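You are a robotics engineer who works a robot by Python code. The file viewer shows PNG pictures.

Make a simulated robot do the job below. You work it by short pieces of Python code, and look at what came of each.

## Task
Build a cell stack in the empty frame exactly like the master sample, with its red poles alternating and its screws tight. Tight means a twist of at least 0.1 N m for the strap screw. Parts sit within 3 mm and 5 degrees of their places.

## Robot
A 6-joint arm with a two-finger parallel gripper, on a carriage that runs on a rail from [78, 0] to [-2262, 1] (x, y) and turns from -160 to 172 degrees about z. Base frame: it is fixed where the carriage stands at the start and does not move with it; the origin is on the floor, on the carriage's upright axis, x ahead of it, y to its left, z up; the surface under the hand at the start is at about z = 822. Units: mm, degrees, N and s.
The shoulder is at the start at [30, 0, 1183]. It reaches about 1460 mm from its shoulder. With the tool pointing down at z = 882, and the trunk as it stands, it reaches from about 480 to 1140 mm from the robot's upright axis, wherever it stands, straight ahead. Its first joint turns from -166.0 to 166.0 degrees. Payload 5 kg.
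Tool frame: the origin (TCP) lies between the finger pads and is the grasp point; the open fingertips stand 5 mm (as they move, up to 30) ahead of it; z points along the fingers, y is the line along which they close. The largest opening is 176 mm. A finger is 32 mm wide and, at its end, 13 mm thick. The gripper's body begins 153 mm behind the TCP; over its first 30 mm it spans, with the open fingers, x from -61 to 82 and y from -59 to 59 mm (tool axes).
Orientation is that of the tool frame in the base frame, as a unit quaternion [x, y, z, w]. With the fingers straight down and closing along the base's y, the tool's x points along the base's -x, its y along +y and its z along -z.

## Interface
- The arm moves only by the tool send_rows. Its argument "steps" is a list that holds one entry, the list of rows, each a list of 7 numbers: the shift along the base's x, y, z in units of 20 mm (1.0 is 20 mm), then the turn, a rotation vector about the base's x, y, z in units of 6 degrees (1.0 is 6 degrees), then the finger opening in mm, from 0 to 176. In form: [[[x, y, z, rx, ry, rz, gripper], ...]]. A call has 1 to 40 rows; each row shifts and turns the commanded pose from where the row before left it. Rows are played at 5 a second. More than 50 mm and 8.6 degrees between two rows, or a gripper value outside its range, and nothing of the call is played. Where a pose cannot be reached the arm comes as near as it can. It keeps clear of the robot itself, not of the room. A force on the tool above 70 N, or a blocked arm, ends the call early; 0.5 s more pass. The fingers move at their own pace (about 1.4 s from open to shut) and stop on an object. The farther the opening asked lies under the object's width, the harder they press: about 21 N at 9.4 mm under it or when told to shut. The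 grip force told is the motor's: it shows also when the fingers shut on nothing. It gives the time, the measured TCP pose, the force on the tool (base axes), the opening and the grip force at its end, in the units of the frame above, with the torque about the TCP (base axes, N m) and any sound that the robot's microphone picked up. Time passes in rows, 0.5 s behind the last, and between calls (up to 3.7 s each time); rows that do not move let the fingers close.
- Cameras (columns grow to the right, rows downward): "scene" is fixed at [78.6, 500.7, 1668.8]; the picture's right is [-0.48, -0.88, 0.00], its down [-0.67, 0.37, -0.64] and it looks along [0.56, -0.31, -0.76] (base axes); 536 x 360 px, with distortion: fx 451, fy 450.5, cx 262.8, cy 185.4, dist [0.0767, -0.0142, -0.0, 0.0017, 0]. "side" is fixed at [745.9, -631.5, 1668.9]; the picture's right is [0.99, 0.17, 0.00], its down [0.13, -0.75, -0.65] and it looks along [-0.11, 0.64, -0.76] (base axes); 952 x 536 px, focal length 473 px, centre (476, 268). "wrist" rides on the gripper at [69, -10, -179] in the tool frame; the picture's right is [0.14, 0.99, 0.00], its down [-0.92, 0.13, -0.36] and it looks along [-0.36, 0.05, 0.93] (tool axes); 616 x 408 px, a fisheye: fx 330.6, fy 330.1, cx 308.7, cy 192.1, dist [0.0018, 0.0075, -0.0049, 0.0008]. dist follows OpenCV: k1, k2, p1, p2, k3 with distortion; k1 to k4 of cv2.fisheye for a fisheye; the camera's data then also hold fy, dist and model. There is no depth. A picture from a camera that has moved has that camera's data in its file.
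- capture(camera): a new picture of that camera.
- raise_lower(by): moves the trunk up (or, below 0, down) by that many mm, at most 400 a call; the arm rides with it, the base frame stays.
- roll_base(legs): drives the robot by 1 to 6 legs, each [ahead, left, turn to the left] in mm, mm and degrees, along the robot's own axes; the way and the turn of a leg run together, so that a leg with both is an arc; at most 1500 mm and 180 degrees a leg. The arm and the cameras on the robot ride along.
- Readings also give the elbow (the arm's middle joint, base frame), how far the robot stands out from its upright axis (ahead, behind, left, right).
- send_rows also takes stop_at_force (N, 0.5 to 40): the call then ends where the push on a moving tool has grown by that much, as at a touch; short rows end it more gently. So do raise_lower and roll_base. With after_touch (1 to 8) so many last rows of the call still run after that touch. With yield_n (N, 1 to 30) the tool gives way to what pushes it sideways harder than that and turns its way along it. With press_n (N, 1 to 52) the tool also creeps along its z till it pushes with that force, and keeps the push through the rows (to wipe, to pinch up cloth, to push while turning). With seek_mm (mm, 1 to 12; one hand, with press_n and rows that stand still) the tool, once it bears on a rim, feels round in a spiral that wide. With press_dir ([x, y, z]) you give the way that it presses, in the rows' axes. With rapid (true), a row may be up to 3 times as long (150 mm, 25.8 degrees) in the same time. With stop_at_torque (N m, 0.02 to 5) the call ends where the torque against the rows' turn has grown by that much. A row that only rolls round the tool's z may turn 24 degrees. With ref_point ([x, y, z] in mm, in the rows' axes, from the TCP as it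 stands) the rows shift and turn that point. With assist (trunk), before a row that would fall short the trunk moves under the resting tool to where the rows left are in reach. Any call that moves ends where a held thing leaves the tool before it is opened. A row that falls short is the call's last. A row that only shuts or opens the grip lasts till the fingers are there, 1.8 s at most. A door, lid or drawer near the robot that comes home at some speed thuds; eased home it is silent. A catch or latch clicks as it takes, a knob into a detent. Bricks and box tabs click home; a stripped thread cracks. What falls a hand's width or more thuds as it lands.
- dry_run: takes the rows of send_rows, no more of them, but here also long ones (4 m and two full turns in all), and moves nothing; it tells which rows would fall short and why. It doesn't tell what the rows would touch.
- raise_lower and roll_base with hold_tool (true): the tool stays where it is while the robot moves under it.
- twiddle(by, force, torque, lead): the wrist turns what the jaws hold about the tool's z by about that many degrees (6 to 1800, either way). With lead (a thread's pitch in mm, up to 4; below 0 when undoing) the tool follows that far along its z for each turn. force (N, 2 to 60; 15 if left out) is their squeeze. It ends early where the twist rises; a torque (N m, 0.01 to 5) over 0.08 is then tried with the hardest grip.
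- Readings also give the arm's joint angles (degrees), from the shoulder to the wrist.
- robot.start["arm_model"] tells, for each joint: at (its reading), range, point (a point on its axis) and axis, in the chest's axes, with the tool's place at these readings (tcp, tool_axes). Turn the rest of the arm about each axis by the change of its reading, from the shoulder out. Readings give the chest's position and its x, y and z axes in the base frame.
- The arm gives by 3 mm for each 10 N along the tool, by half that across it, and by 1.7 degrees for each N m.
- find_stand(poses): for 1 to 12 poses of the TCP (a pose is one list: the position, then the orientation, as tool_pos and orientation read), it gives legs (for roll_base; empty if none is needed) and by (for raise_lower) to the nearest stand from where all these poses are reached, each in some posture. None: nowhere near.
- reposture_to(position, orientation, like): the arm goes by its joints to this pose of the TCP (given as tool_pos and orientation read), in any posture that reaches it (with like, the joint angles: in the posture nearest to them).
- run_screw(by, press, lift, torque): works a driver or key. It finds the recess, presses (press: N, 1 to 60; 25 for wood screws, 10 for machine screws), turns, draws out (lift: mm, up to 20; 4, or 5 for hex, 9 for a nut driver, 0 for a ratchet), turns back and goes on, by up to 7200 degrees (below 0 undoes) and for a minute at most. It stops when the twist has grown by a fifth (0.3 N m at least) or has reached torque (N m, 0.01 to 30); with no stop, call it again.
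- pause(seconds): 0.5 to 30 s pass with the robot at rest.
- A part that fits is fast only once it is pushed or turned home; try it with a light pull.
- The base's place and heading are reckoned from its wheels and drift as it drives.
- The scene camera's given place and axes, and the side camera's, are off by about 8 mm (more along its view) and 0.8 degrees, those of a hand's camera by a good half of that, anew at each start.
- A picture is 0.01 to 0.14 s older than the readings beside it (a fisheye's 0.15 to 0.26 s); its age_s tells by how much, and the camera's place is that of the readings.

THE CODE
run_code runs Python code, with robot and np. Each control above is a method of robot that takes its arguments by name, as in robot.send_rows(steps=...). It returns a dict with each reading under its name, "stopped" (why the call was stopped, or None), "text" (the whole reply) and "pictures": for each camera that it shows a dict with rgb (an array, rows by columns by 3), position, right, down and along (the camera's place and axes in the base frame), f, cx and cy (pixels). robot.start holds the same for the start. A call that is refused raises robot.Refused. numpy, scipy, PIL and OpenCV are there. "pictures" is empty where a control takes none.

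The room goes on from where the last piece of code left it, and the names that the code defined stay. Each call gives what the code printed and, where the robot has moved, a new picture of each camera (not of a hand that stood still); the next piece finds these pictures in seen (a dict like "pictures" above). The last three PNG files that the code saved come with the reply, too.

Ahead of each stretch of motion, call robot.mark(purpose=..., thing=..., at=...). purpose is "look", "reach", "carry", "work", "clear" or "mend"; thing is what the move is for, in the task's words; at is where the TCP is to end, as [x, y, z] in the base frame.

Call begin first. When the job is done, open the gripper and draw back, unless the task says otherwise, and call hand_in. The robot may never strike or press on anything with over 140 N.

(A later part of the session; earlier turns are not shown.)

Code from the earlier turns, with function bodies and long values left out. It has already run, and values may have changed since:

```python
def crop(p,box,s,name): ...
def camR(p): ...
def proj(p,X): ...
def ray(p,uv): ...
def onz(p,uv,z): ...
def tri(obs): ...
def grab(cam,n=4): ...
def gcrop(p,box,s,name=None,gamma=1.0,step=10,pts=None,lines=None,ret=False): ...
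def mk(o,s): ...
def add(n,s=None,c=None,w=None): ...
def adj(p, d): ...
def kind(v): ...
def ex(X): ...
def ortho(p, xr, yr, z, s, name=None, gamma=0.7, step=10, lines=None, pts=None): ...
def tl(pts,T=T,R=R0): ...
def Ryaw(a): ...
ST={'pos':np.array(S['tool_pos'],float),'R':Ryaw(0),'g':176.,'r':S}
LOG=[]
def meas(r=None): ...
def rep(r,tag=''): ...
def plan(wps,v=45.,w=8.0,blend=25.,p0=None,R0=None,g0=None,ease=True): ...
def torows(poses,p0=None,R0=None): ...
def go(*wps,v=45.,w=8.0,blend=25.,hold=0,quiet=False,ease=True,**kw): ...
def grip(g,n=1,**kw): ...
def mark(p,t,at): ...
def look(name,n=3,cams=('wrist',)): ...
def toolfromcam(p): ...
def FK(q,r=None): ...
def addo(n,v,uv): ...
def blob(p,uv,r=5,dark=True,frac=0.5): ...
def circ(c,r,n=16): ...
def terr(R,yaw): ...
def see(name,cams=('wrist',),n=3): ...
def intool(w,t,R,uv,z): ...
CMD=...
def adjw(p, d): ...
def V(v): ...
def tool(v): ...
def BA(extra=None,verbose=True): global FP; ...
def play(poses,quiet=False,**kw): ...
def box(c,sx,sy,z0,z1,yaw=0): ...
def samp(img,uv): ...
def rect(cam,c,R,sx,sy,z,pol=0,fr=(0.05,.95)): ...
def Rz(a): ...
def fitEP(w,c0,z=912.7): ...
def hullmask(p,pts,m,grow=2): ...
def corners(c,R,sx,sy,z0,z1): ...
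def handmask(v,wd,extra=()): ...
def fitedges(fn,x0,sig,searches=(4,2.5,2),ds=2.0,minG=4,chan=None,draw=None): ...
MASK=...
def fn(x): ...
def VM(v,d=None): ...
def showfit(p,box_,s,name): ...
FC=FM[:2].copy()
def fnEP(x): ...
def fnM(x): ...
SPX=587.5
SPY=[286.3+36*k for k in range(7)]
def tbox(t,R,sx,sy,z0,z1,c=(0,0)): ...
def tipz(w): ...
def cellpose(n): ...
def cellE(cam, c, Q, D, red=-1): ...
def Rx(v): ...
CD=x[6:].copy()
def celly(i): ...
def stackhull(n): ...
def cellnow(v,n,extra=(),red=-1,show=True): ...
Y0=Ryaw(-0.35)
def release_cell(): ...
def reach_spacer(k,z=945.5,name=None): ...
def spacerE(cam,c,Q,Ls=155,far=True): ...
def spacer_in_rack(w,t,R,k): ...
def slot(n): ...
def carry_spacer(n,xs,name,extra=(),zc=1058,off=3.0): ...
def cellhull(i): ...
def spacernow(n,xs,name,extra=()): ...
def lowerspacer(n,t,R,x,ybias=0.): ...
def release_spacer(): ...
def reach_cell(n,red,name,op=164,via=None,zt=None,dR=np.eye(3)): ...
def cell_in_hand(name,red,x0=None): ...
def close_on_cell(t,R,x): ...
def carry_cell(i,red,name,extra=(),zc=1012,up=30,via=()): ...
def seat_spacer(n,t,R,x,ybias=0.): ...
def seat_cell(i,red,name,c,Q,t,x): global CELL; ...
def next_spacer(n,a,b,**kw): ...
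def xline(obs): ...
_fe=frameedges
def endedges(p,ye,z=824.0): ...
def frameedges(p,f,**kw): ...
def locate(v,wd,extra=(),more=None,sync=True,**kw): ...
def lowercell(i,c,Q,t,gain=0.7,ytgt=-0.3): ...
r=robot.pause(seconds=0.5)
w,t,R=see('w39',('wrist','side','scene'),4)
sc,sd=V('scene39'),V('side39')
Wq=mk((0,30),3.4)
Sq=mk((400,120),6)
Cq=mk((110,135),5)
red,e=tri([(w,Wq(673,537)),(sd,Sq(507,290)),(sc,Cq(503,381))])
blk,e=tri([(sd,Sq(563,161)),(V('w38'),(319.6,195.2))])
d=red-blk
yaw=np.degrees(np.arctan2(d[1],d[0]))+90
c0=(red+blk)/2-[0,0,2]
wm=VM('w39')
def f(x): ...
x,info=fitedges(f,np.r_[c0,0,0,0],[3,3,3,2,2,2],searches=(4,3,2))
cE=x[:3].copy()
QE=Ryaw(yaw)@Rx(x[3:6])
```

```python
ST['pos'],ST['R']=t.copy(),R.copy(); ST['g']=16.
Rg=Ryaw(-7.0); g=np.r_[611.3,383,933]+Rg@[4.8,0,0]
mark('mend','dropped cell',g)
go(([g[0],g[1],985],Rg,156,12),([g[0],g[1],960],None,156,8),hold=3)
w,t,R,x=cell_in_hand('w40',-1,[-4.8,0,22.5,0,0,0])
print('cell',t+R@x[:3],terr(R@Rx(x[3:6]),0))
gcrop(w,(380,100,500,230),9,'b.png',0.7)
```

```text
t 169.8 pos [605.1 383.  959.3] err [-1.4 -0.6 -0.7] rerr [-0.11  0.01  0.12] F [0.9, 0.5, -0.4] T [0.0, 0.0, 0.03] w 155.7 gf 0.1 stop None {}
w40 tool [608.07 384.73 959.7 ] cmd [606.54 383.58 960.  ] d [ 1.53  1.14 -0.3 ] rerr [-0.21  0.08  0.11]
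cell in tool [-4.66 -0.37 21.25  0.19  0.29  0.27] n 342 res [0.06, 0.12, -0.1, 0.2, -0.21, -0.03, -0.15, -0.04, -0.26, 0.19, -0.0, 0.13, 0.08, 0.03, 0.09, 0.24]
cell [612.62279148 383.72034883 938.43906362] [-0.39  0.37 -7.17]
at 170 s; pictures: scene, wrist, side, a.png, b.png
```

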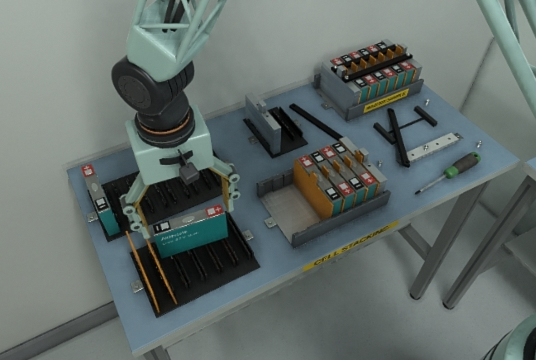

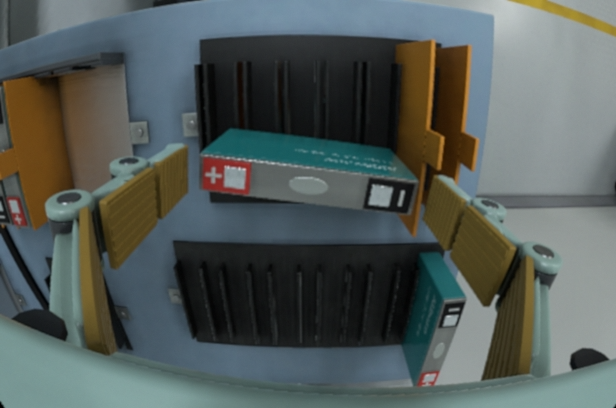

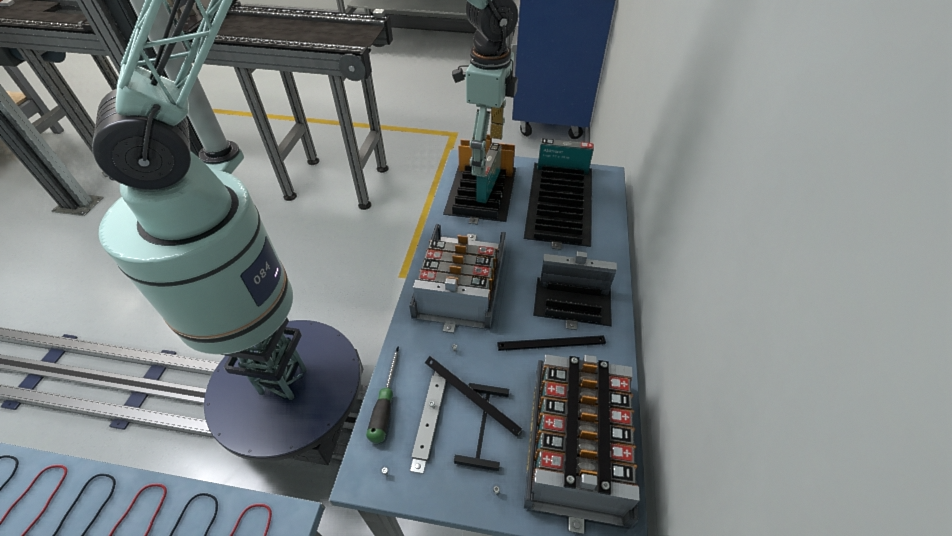

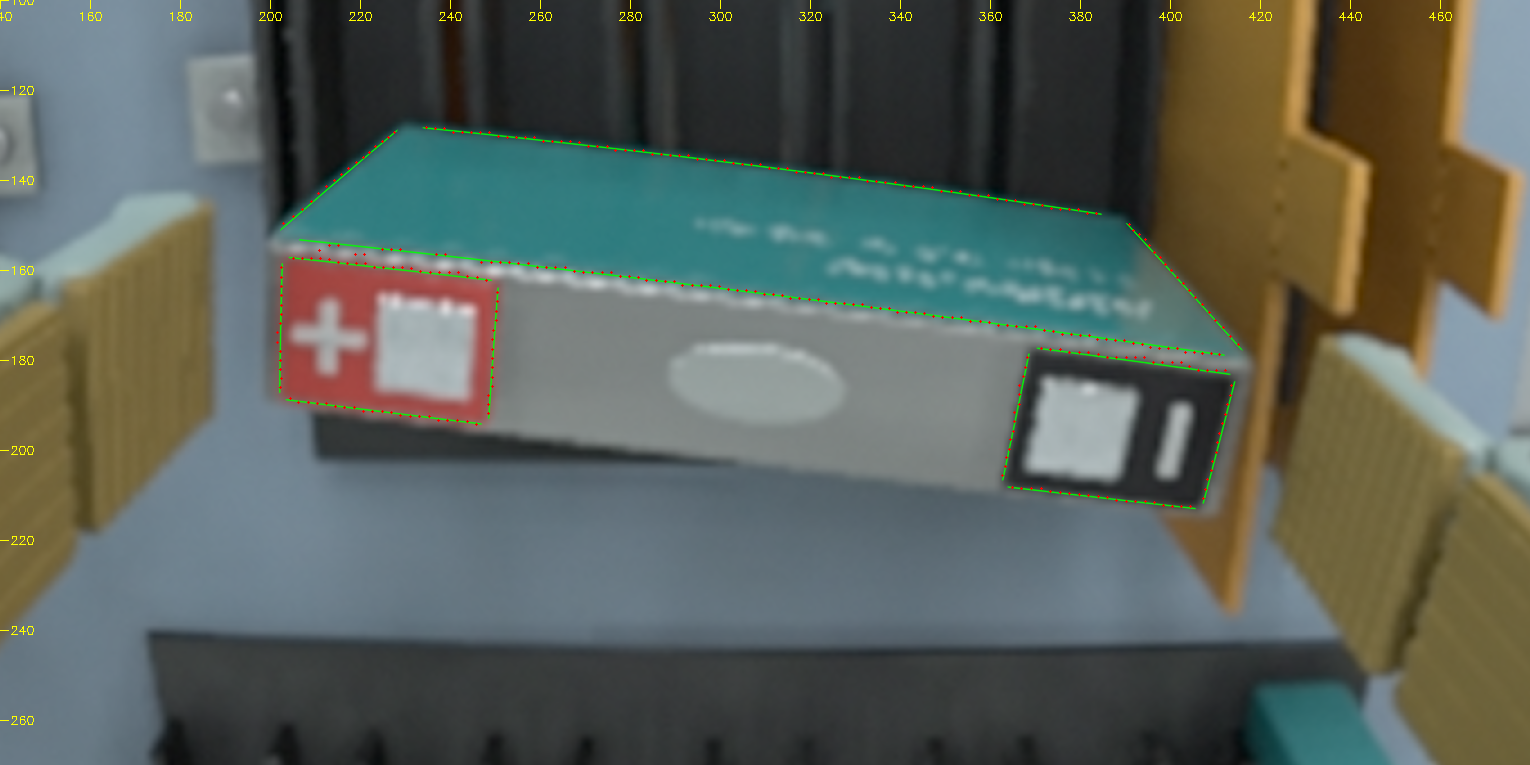

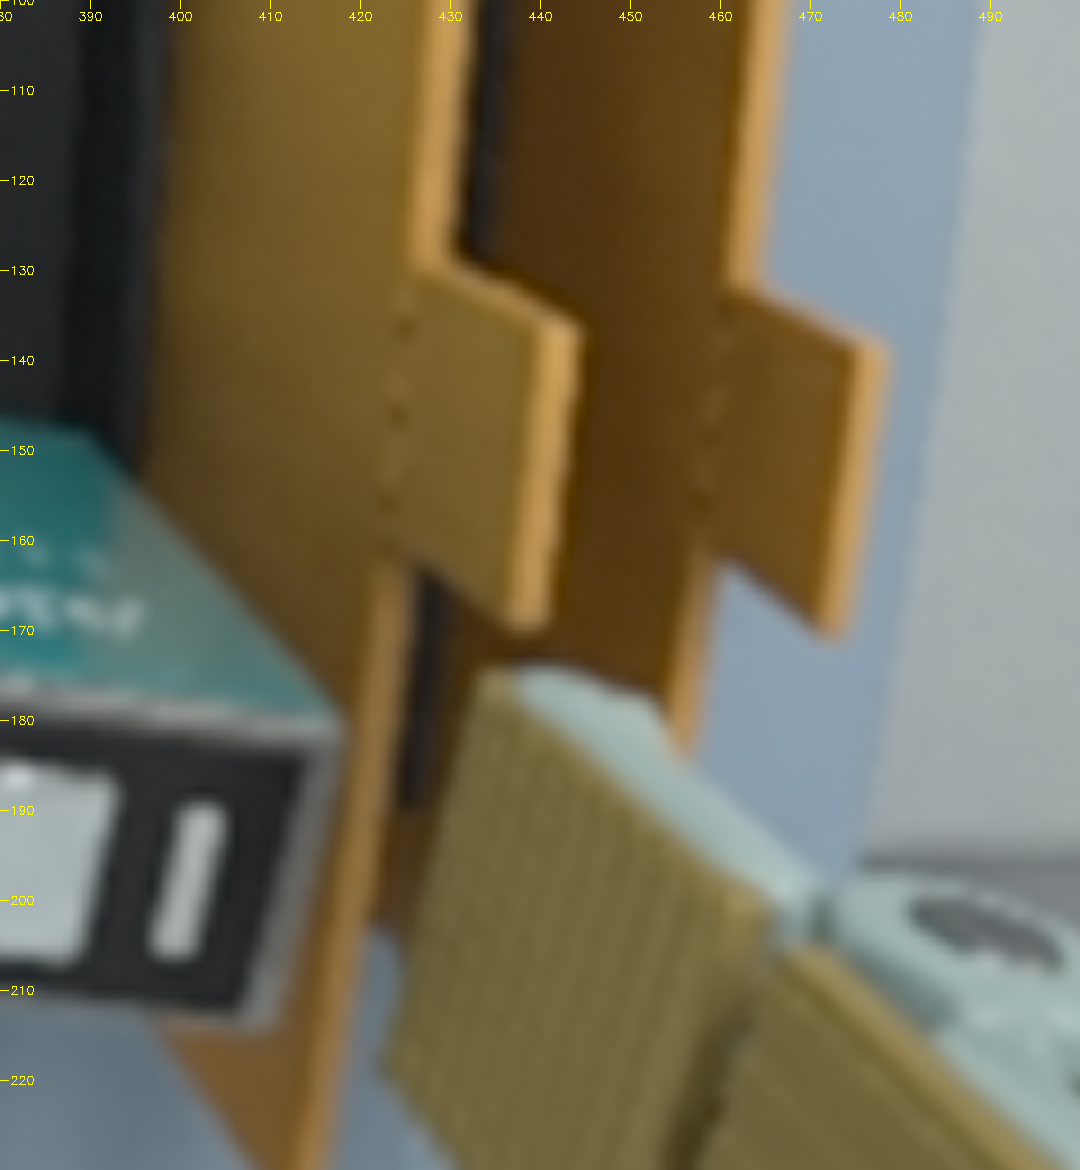

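```python
print('tab corner in tool',intool(w,t,R,(438.3,170),26.5),intool(w,t,R,(441.5,135.3),26.5))
p=ST['pos']+[0,-0.4,0]
r=go((p+[0,0,-8],None,None,5),(p+[0,0,-25.5],None,None,4),blend=1,ease=False,hold=2,stop_at_force=3)
w,t,R,x=cell_in_hand('w41',-1,[-4.7,0,-4.2,0,0,0])
```

```text
tab corner in tool [16.1578503  86.95660673 26.5       ] [40.22863979 83.34002607 26.5       ]
 t 171.2 pos [605.1 383.3 945.7] err [-1.4  0.1 -1. ] rerr [-0.11  0.01  0.12] F [-0.8, -0.8, -0.7] T [-0.01, -0.02, -0.01] w 155.7 gf 0.1 stop stopped in row 5: the force on the tool changed by as much as was asked; the commanded pose now lies on the row's line, as far along as the tool got {}
w41 tool [605.57 384.84 946.06] cmd [606.54 383.18 946.7 ] d [-0.97  1.66 -0.64] rerr [-0.11  0.11  0.18]
cell in tool [-5.56  1.49  1.68  1.57  1.59  0.72] n 174 res [-0.07, 1.72, None, None, 0.35, None, 1.02, -0.21, None, -0.2, -0.0, -0.02, -0.02, None, -0.17, None]
at 171 s; pictures: scene, wrist, side, a.png
```

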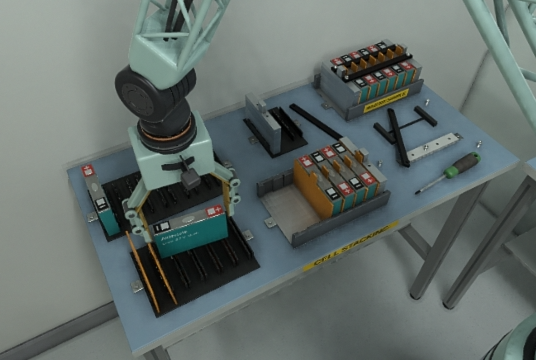

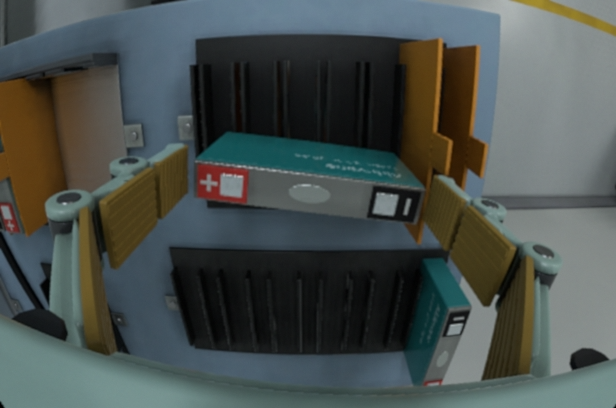

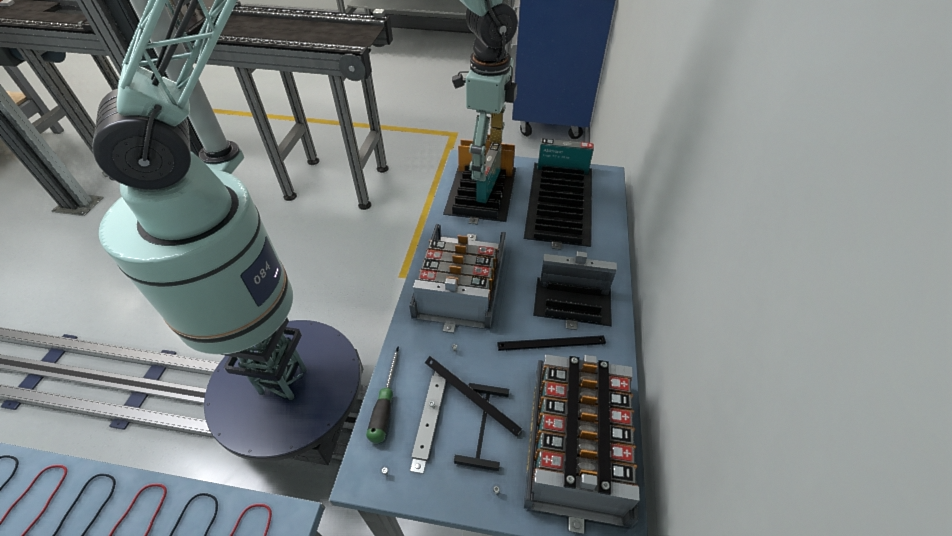

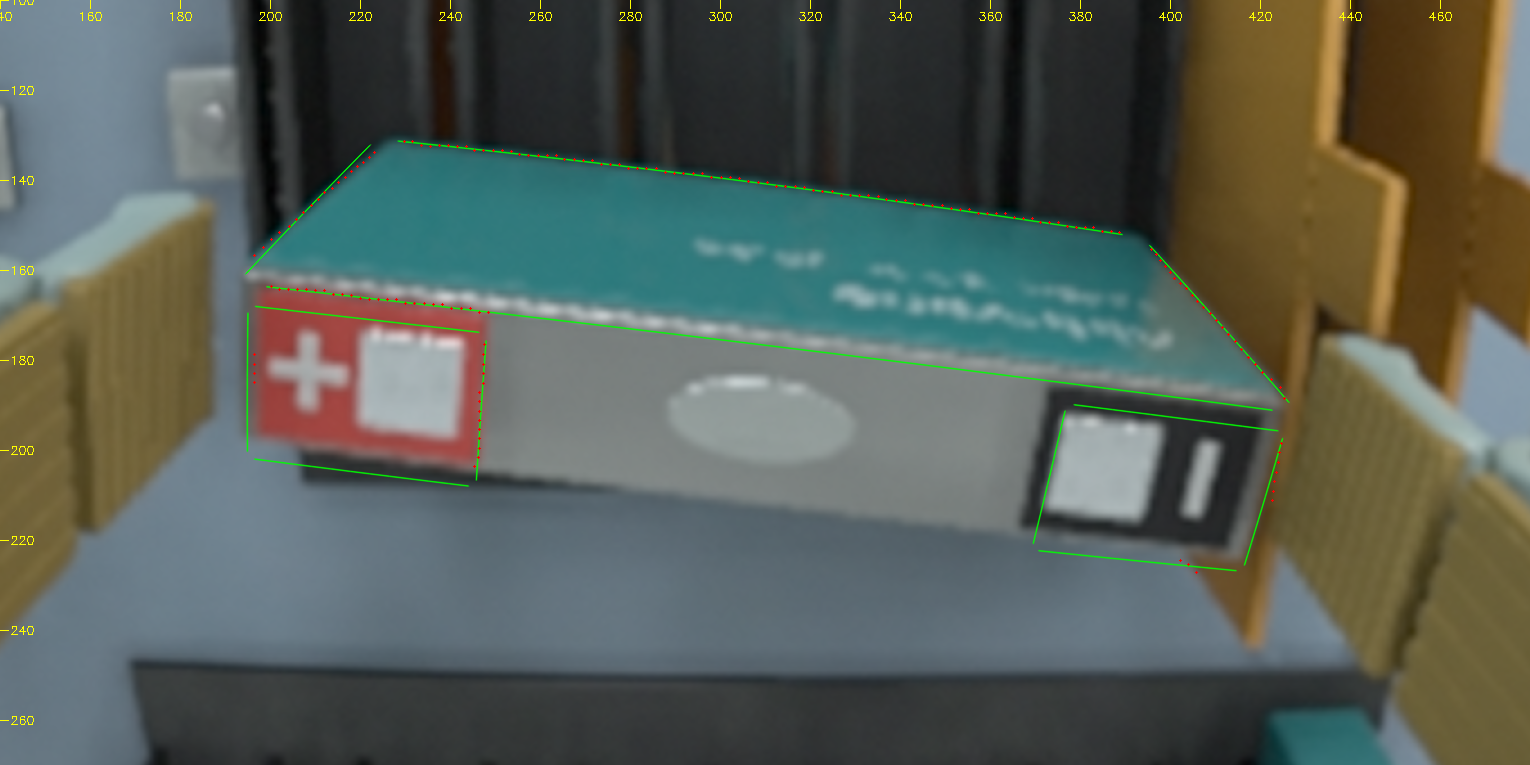

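```python
p=ST['pos']+[1.8,-1.2,0]
r=go((p+[0,0,0.5],None,None,2),(p+[0,0,-12.5],None,None,3),blend=.5,ease=False,hold=1,stop_at_force=3)
assert not r['stopped']
r=go((ST['pos']+[-2.2,0.8,0],None,None,2),ease=False,hold=2)
w,t,R,x=cell_in_hand('w42',-1,[-4.9,0,-4.2,0,0,0])
```

```text
t 173.1 pos [607.3 383.2 933.9] err [-1.   1.2 -0.3] rerr [-0.11  0.01  0.12] F [0.0, -0.2, 0.1] T [0.0, -0.01, -0.01] w 155.7 gf 0.0 stop None {}
 t 173.9 pos [605.1 383.6 932.9] err [-1.   0.8 -1.3] rerr [-0.11  0.01  0.12] F [0.9, -0.2, 0.9] T [0.0, 0.04, -0.01] w 155.7 gf 0.1 stop None {}
w42 tool [605.84 382.38 933.36] cmd [606.14 382.78 934.2 ] d [-0.3  -0.4  -0.84] rerr [-0.18  0.03  0.06]
cell in tool [-4.99  0.43 -4.69  0.23  0.32  0.3 ] n 394 res [0.21, -0.01, -0.35, 0.25, -0.06, -0.18, -0.04, 0.09, -0.52, 0.09, -0.06, 0.01, -0.02, 0.03, 0.05, 0.09]
at 174 s; pictures: scene, wrist, side, a.png
```

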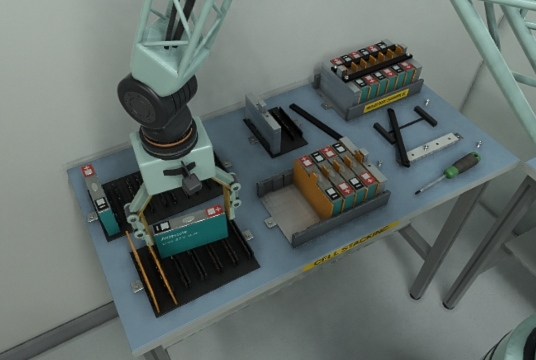

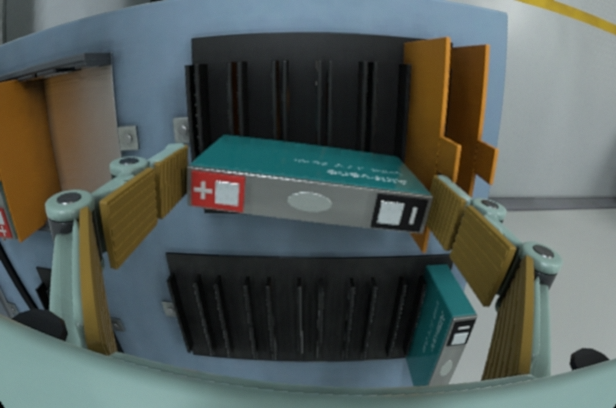

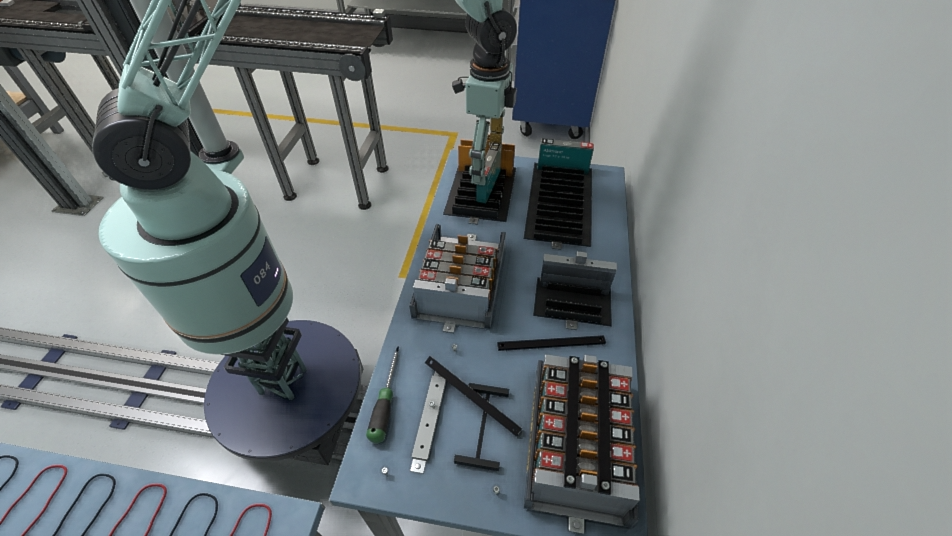

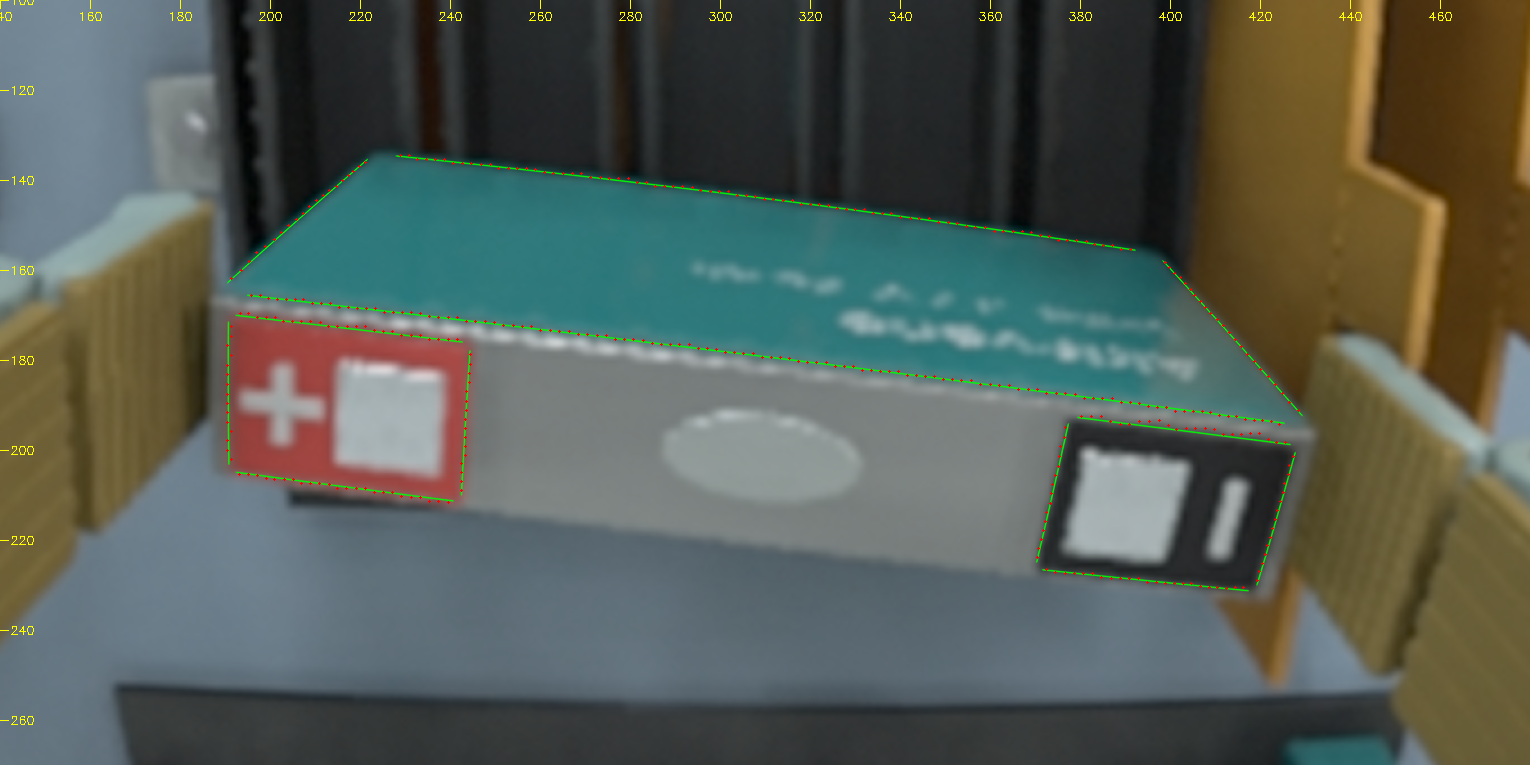

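```python
grip(130,2); CELL=x.copy(); assert 146<ST['r']['width']<149.5
ST['pos']=t.copy()
RC=Rx([-0.3,-0.25,0])@Ryaw(-90.0)
ty=celly(5)-CELL[0]; mark('mend','dropped cell',[FC[0],ty,908]); p=ST['pos']; xx=FC[0]-0.3
go((p+[2,-10,18],None,None,10),([p[0],p[1]-50,990],Ryaw(-17)),([xx,ty+30,995],RC),([xx,ty+7,980],None,None,22),([xx,ty+4.5,958],None,None,12),v=36,blend=20,hold=3)
see('w43'); w,t,R,c,Q,x=cellnow('w43',5,red=-1)
```

```text
t 174.9 pos [605.1 383.5 933. ] err [-1.   0.7 -1.2] rerr [0.   0.   0.12] F [0.2, -0.1, -0.2] T [0.0, 0.07, -0.06] w 148.1 gf 20.5 stop None {}
 t 179.0 pos [591.6 121.7 958.1] err [-1.5  1.1  0.1] rerr [-0.1   0.01 -0.16] F [-0.1, 0.0, -6.4] T [0.07, 0.03, 0.0] w 148.1 gf 20.9 stop None {}
w43 tool [593.27 121.87 957.64] cmd [593.1  120.58 958.  ] d [ 0.17  1.29 -0.36] rerr [-0.05  0.18 -0.2 ]
w43 dv [-1.19  0.13  0.71  0.01  0.04 -0.02] n 70 tool [591.94 122.02 958.34] tool-cmd [-1.16  1.44  0.34] rerr [-0.04  0.22 -0.22]
cell in tool [-5.26  0.03 -4.18  0.21  0.25  0.29] n 389
top [ -1.46  51.44 962.55] bottom [ -1.72  51.3  874.55] rot [-0.1   0.17 -0.51]
at 179 s; pictures: scene, wrist, side, a.png
```

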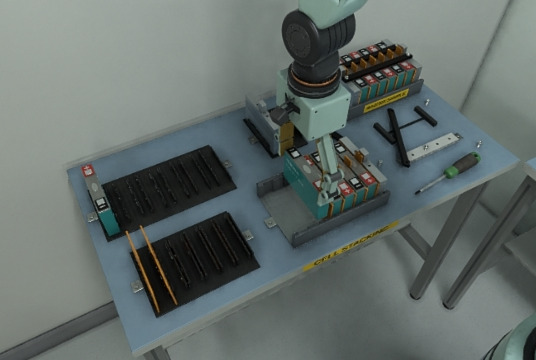

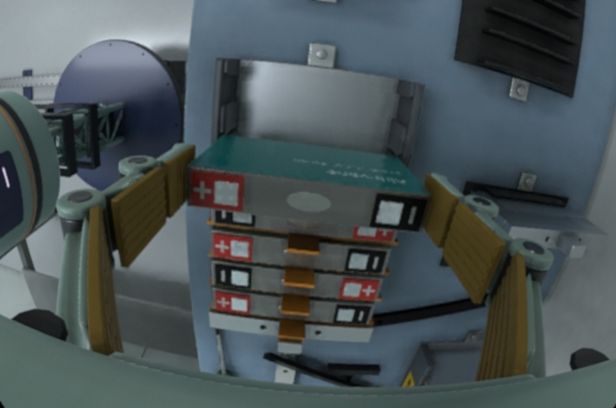

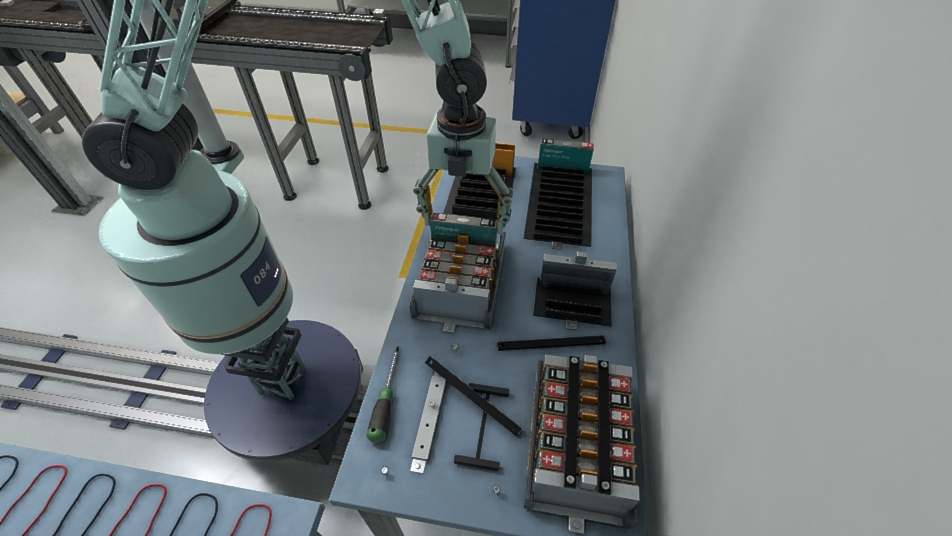

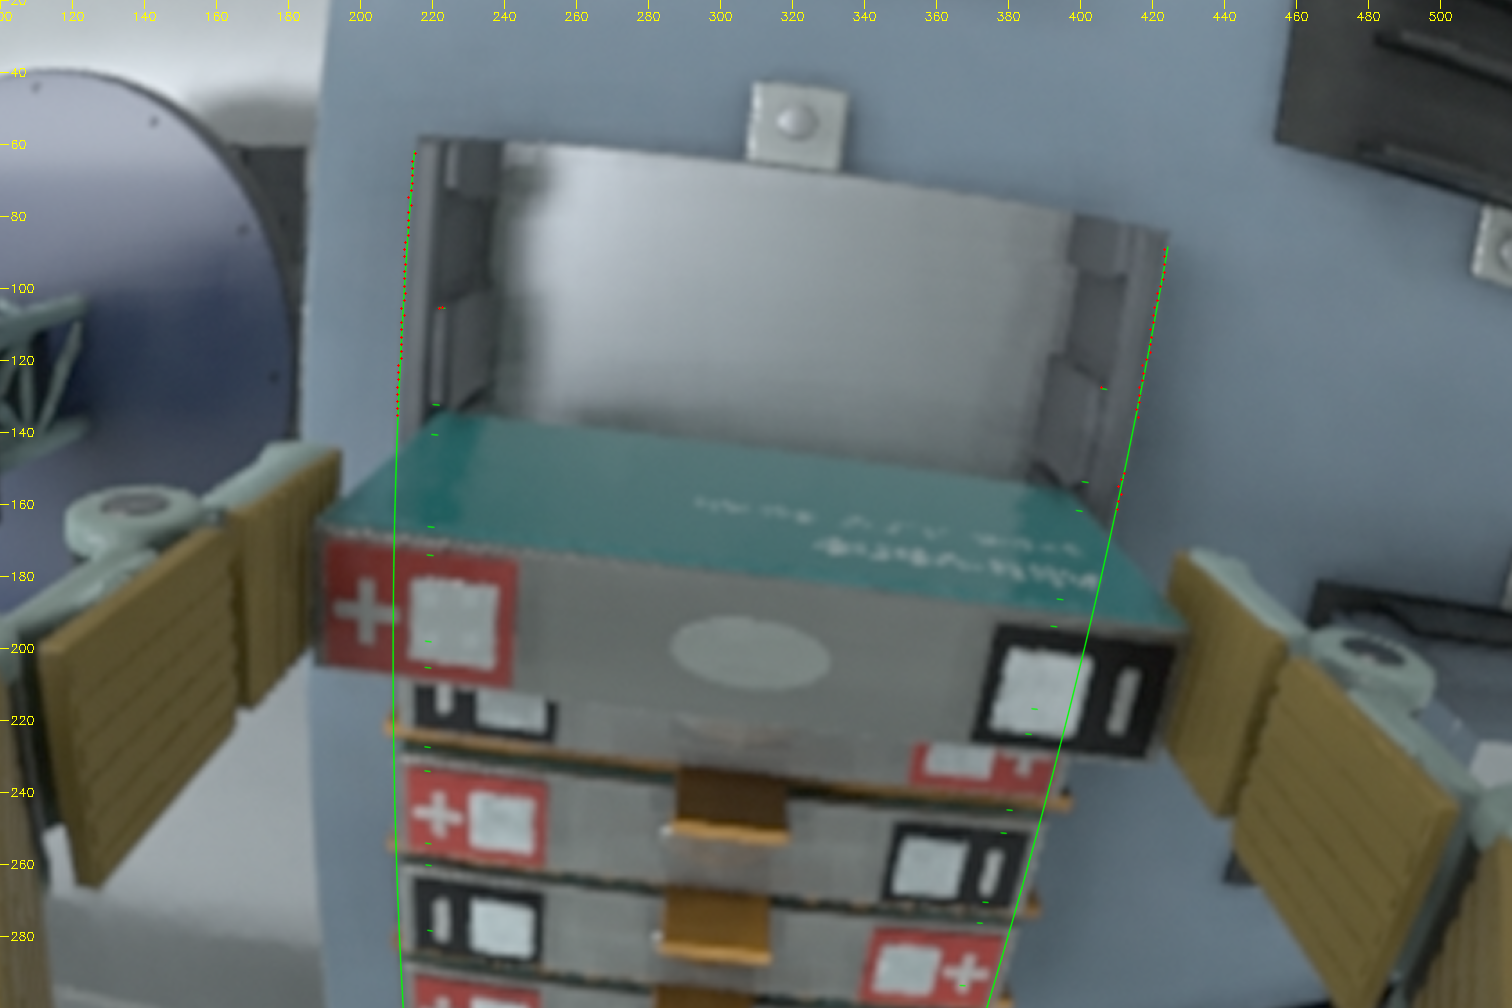

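```python
def frameedges(p,f,**kw):
    E=_fe(p,f,**kw)
    if p['pos0'][1]<FC[1]+126: E=E+endedges(p,127.7 if p['pos0'][0]<550 else 128.4)
    else: E=E+endedges(p,128.4,820.5)
    return E
for v in ['w35','w36','w37']:
    xx_,info=fitedges(lambda x:endedges(VM(v),x[0]),[128],[3],searches=(3,2)); print(v,xx_.round(2),info)
w,t,R,c,Q,x=cellnow('w43',5,red=-1)
seat_cell(5,-1,'w44',c,Q,t,x)
```

```text
w35 [128.59] [(22, -0.25), (24, 0.25)]
w36 [128.79] [(27, -0.16), (28, 0.15)]
w37 [128.74] [(28, -0.27), (28, 0.26)]
w43 dv [-1.25  0.13  0.74  0.02  0.03  0.03] n 119 tool [591.95 122.07 958.35] tool-cmd [-0.22  0.33  0.08] rerr [-0.03  0.21 -0.17]
cell in tool [-5.26  0.03 -4.18  0.21  0.25  0.29] n 389
top [ -1.44  51.49 962.56] bottom [ -1.7   51.36 874.56] rot [-0.08  0.17 -0.46]
corr [ 1.47 -5.91  0.  ] [ 0.056 -0.119  0.322]
 t 182.8 pos [594.2 115.  908.1] err [ 0.7 -1.1 -1. ] rerr [0.08 0.37 0.  ] F [-1.3, 0.6, -6.0] T [0.0, 0.04, 0.04] w 148.1 gf 20.7 stop stopped in row 17: the force on the tool changed by as much as was asked; the commanded pose now lies on the row's line, as far along as the tool got {}
w44 tool [595.84 114.96 909.55] cmd [593.46 116.09 909.1 ] d [ 2.37 -1.13  0.45] rerr [0.02 0.5  0.04]
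w44 dv [-1.44  1.28 -0.38 -0.01  0.02  0.02] n 152 tool [594.34 116.21 909.17] tool-cmd [0.88 0.12 0.07] rerr [0.01 0.52 0.06]
cell in tool [-5.3   0.02 -4.19  0.2   0.34  0.29] n 339
top [  1.01  45.59 913.39] bottom [  0.47  45.75 825.39] rot [0.11 0.35 0.09]
at 183 s; pictures: scene, wrist, side, a.png
```

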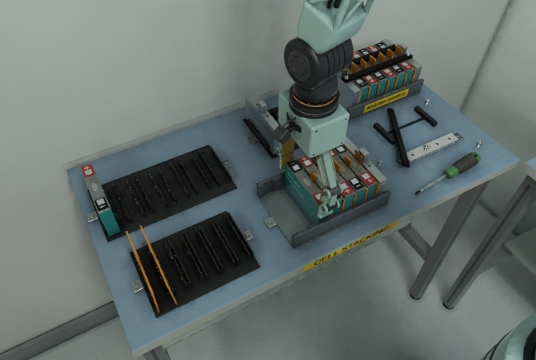

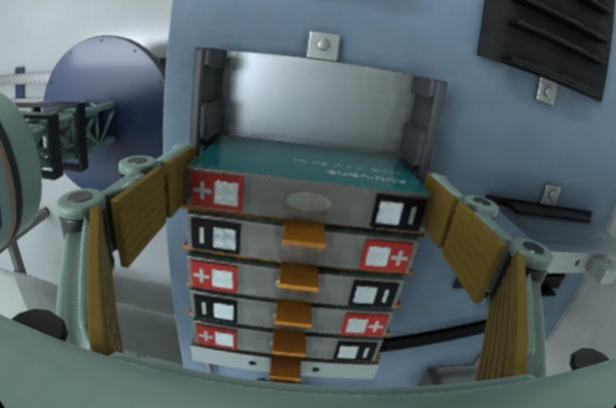

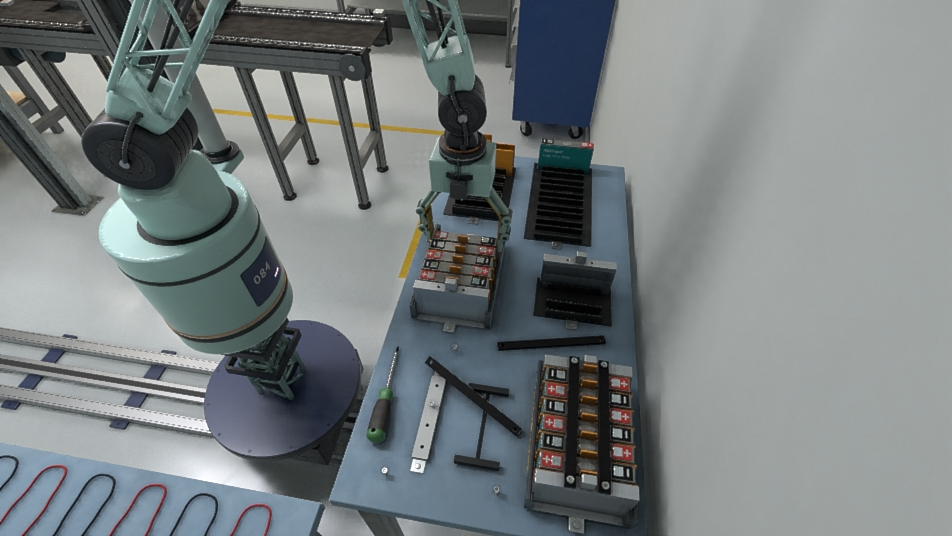

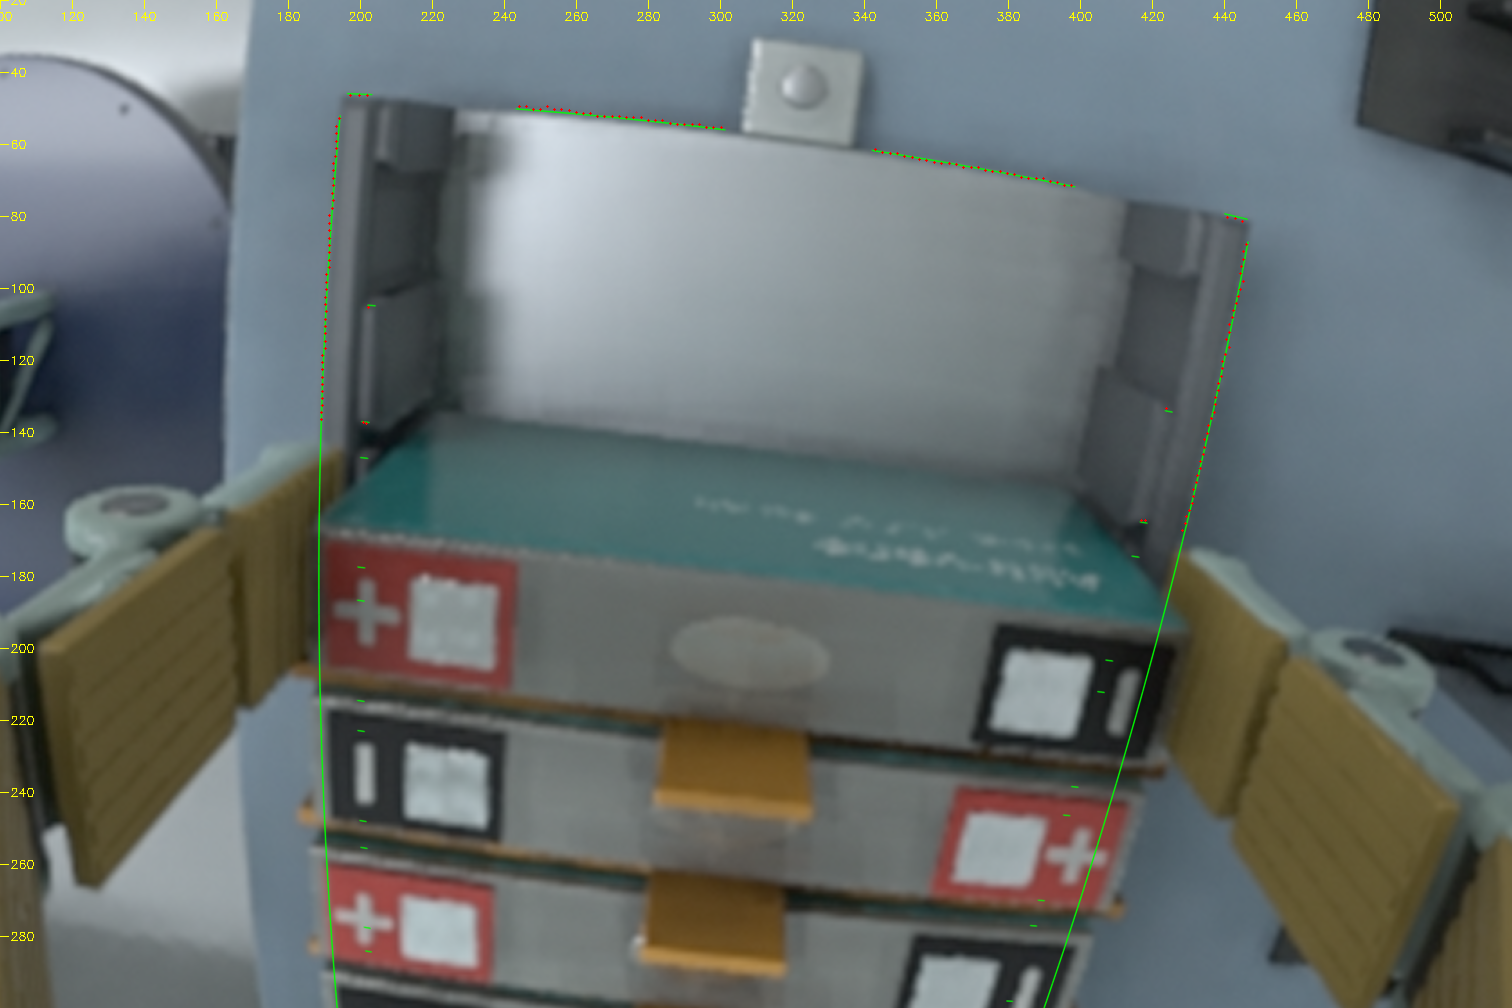

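```python
def reach_spacer(k,z=945.5,name=None,dy=1.0):
    g=np.array([SPX+.3,SPY[k]+dy,z]); mark('reach','spacer',g); p=ST['pos']
    go((p+[0,2,40],None,162,25),([p[0],p[1]+25,992],Ryaw(-88),162,30),([p[0],p[1]+80,995],Ryaw(-75),162),([g[0],g[1],992],Y0,17),(g,None,17,18),v=45,blend=25,hold=3)
    w,t,R=see(name); CMD[name]=ST['pos'].copy()
    return w,t,R
def reach_cell(n,red,name,op=164,zt=None,dR=np.eye(3)):
    c,a,z=cellpose(n); yaw=((a+90 if red<0 else a-90)+180)%360-180
    Rg=dR@Ryaw(yaw-0.2); g=np.r_[c,(zt or z)-4.5]+Ryaw(yaw)@[5.3,0,0]+[0,1.5,0]; print('yaw',yaw,'grasp',g)
    mark('reach','cell',g); p=ST['pos']
    d=g-p; d[2]=0; u=d/np.linalg.norm(d)
    go((p+[0,0,34],None,10,22),(np.r_[(p+u*45)[:2],990],None,10,30),(np.r_[(g-u*15)[:2],980],Ryaw(yaw*0.97),op),([g[0],g[1],950],Rg,op),(g,None,op,16),v=45,blend=25,hold=3)
    return cell_in_hand(name,red)
release_cell()
w,t,R=reach_spacer(5,name='w45',dy=1.5)
x0=R.T@(np.array([587,469.5,909.3])-t)
xs,info=fitedges(lambda x:spacerE(w,t+R@x[:3],R@Rz(x[3])),np.r_[x0,0],[2,3,1,.5],searches=(5,3,2),ds=1); print(xs.round(2),info); showfit(w,(270,40,350,280),5,'a.png')
```

```text
t 184.6 pos [592.9 115.6 908. ] err [-1.3 -0.6 -0.2] rerr [0.08 0.37 0.  ] F [0.2, 0.2, -0.4] T [-0.02, -0.01, -0.01] w 162.6 gf 0.1 stop None {}
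 t 188.9 pos [586.9 467.6 946.4] err [-0.9 -0.2  0.9] rerr [-0.11  0.23  0.01] F [0.2, 0.3, -0.1] T [0.05, 0.03, 0.04] w 17.0 gf 0.0 stop None {}
w45 tool [587.78 467.69 947.8 ] cmd [587.8 467.8 945.5] d [-0.02 -0.11  2.3 ] rerr [-0.16  0.31  0.01]
[ 0.33  3.41 38.06 -0.21] [(3, -0.01), (78, -0.12), (78, 0.1), (32, 0.01), (32, -0.05), (2, -0.02)]
at 189 s; pictures: scene, wrist, side, a.png
```

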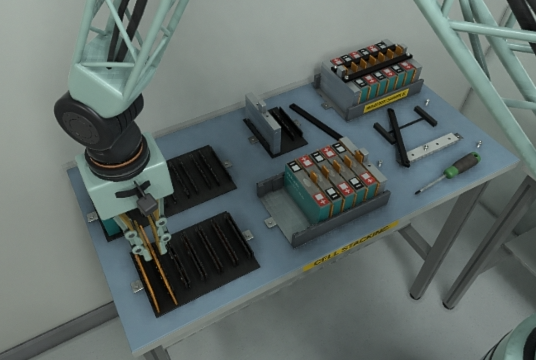

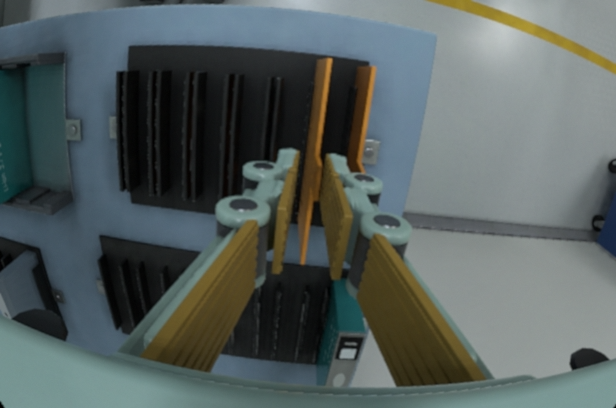

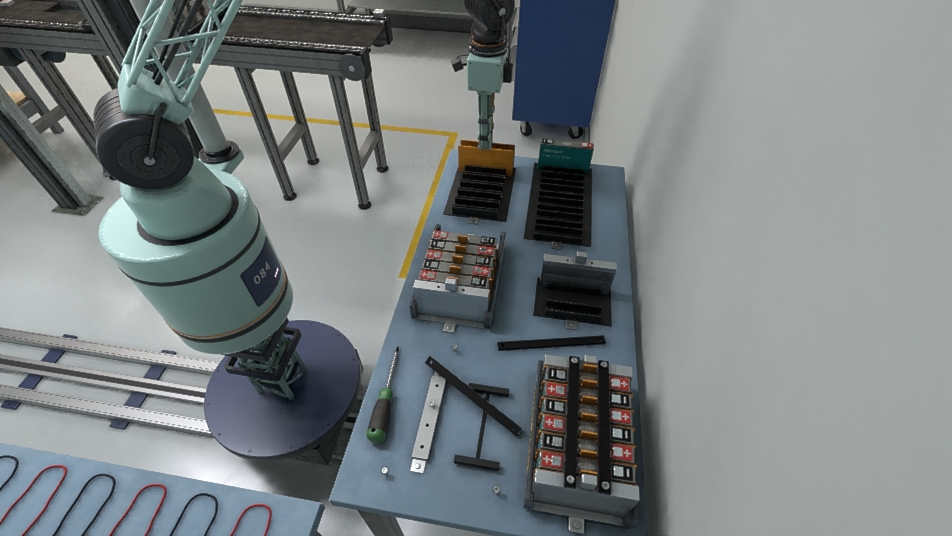

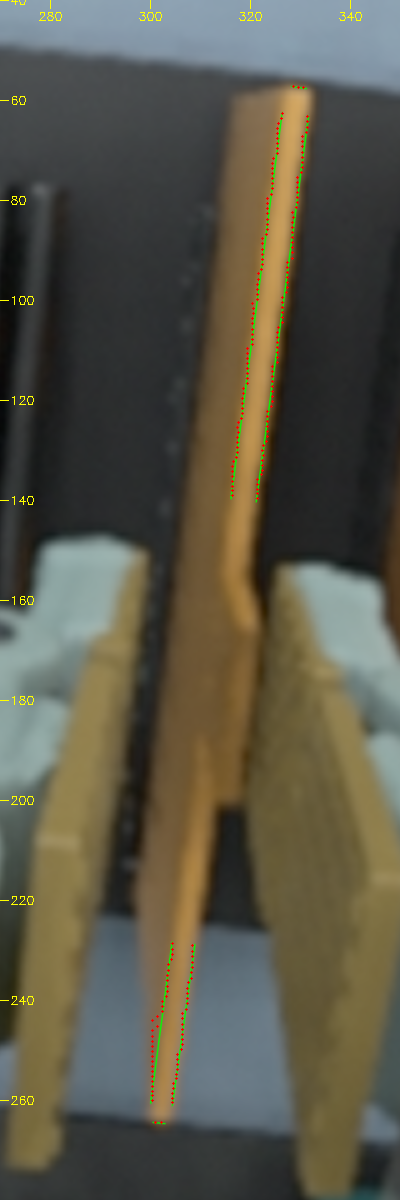

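```python
ST['pos']=(ST['pos']+t)/2
w,t,R,c,x=carry_spacer(6,xs,'w46',zc=1030,off=3.5)
```

```text
t 189.9 pos [586.9 467.7 946.3] err [-0.9 -0.  -0.3] rerr [-0.11  0.23  0.01] F [0.9, -0.2, -0.1] T [-0.04, -0.01, -0.03] w 2.5 gf 16.2 stop None {}
 t 193.4 pos [592.8 128.4 995.7] err [-0.9 -1.9 -3.4] rerr [-0.11  0.23  0.01] F [0.6, -0.1, -0.7] T [0.01, -0.03, 0.0] w 2.5 gf 15.6 stop None {}
w46 tool [593.95 129.57 997.55] cmd [593.73 130.34 999.06] d [ 0.21 -0.77 -1.52] rerr [-0.11  0.2   0.03]
w46 dv [-0.39 -0.17 -0.27 -0.01  0.02 -0.03] n 151 tool [593.51 129.32 997.25] tool-cmd [-0.23 -1.02 -1.81] rerr [-0.12  0.21 -0.01]
spacer in tool [ 0.43 -0.46 38.1   0.18] [(3, -0.03), (78, 0.11), (78, -0.08)]
top [ -0.47  63.44 959.15] bottom [ -0.8   63.25 872.15] rot [-0.12  0.21 -0.54] slot 61.0
at 193 s; pictures: scene, wrist, side, a.png, b.png
```

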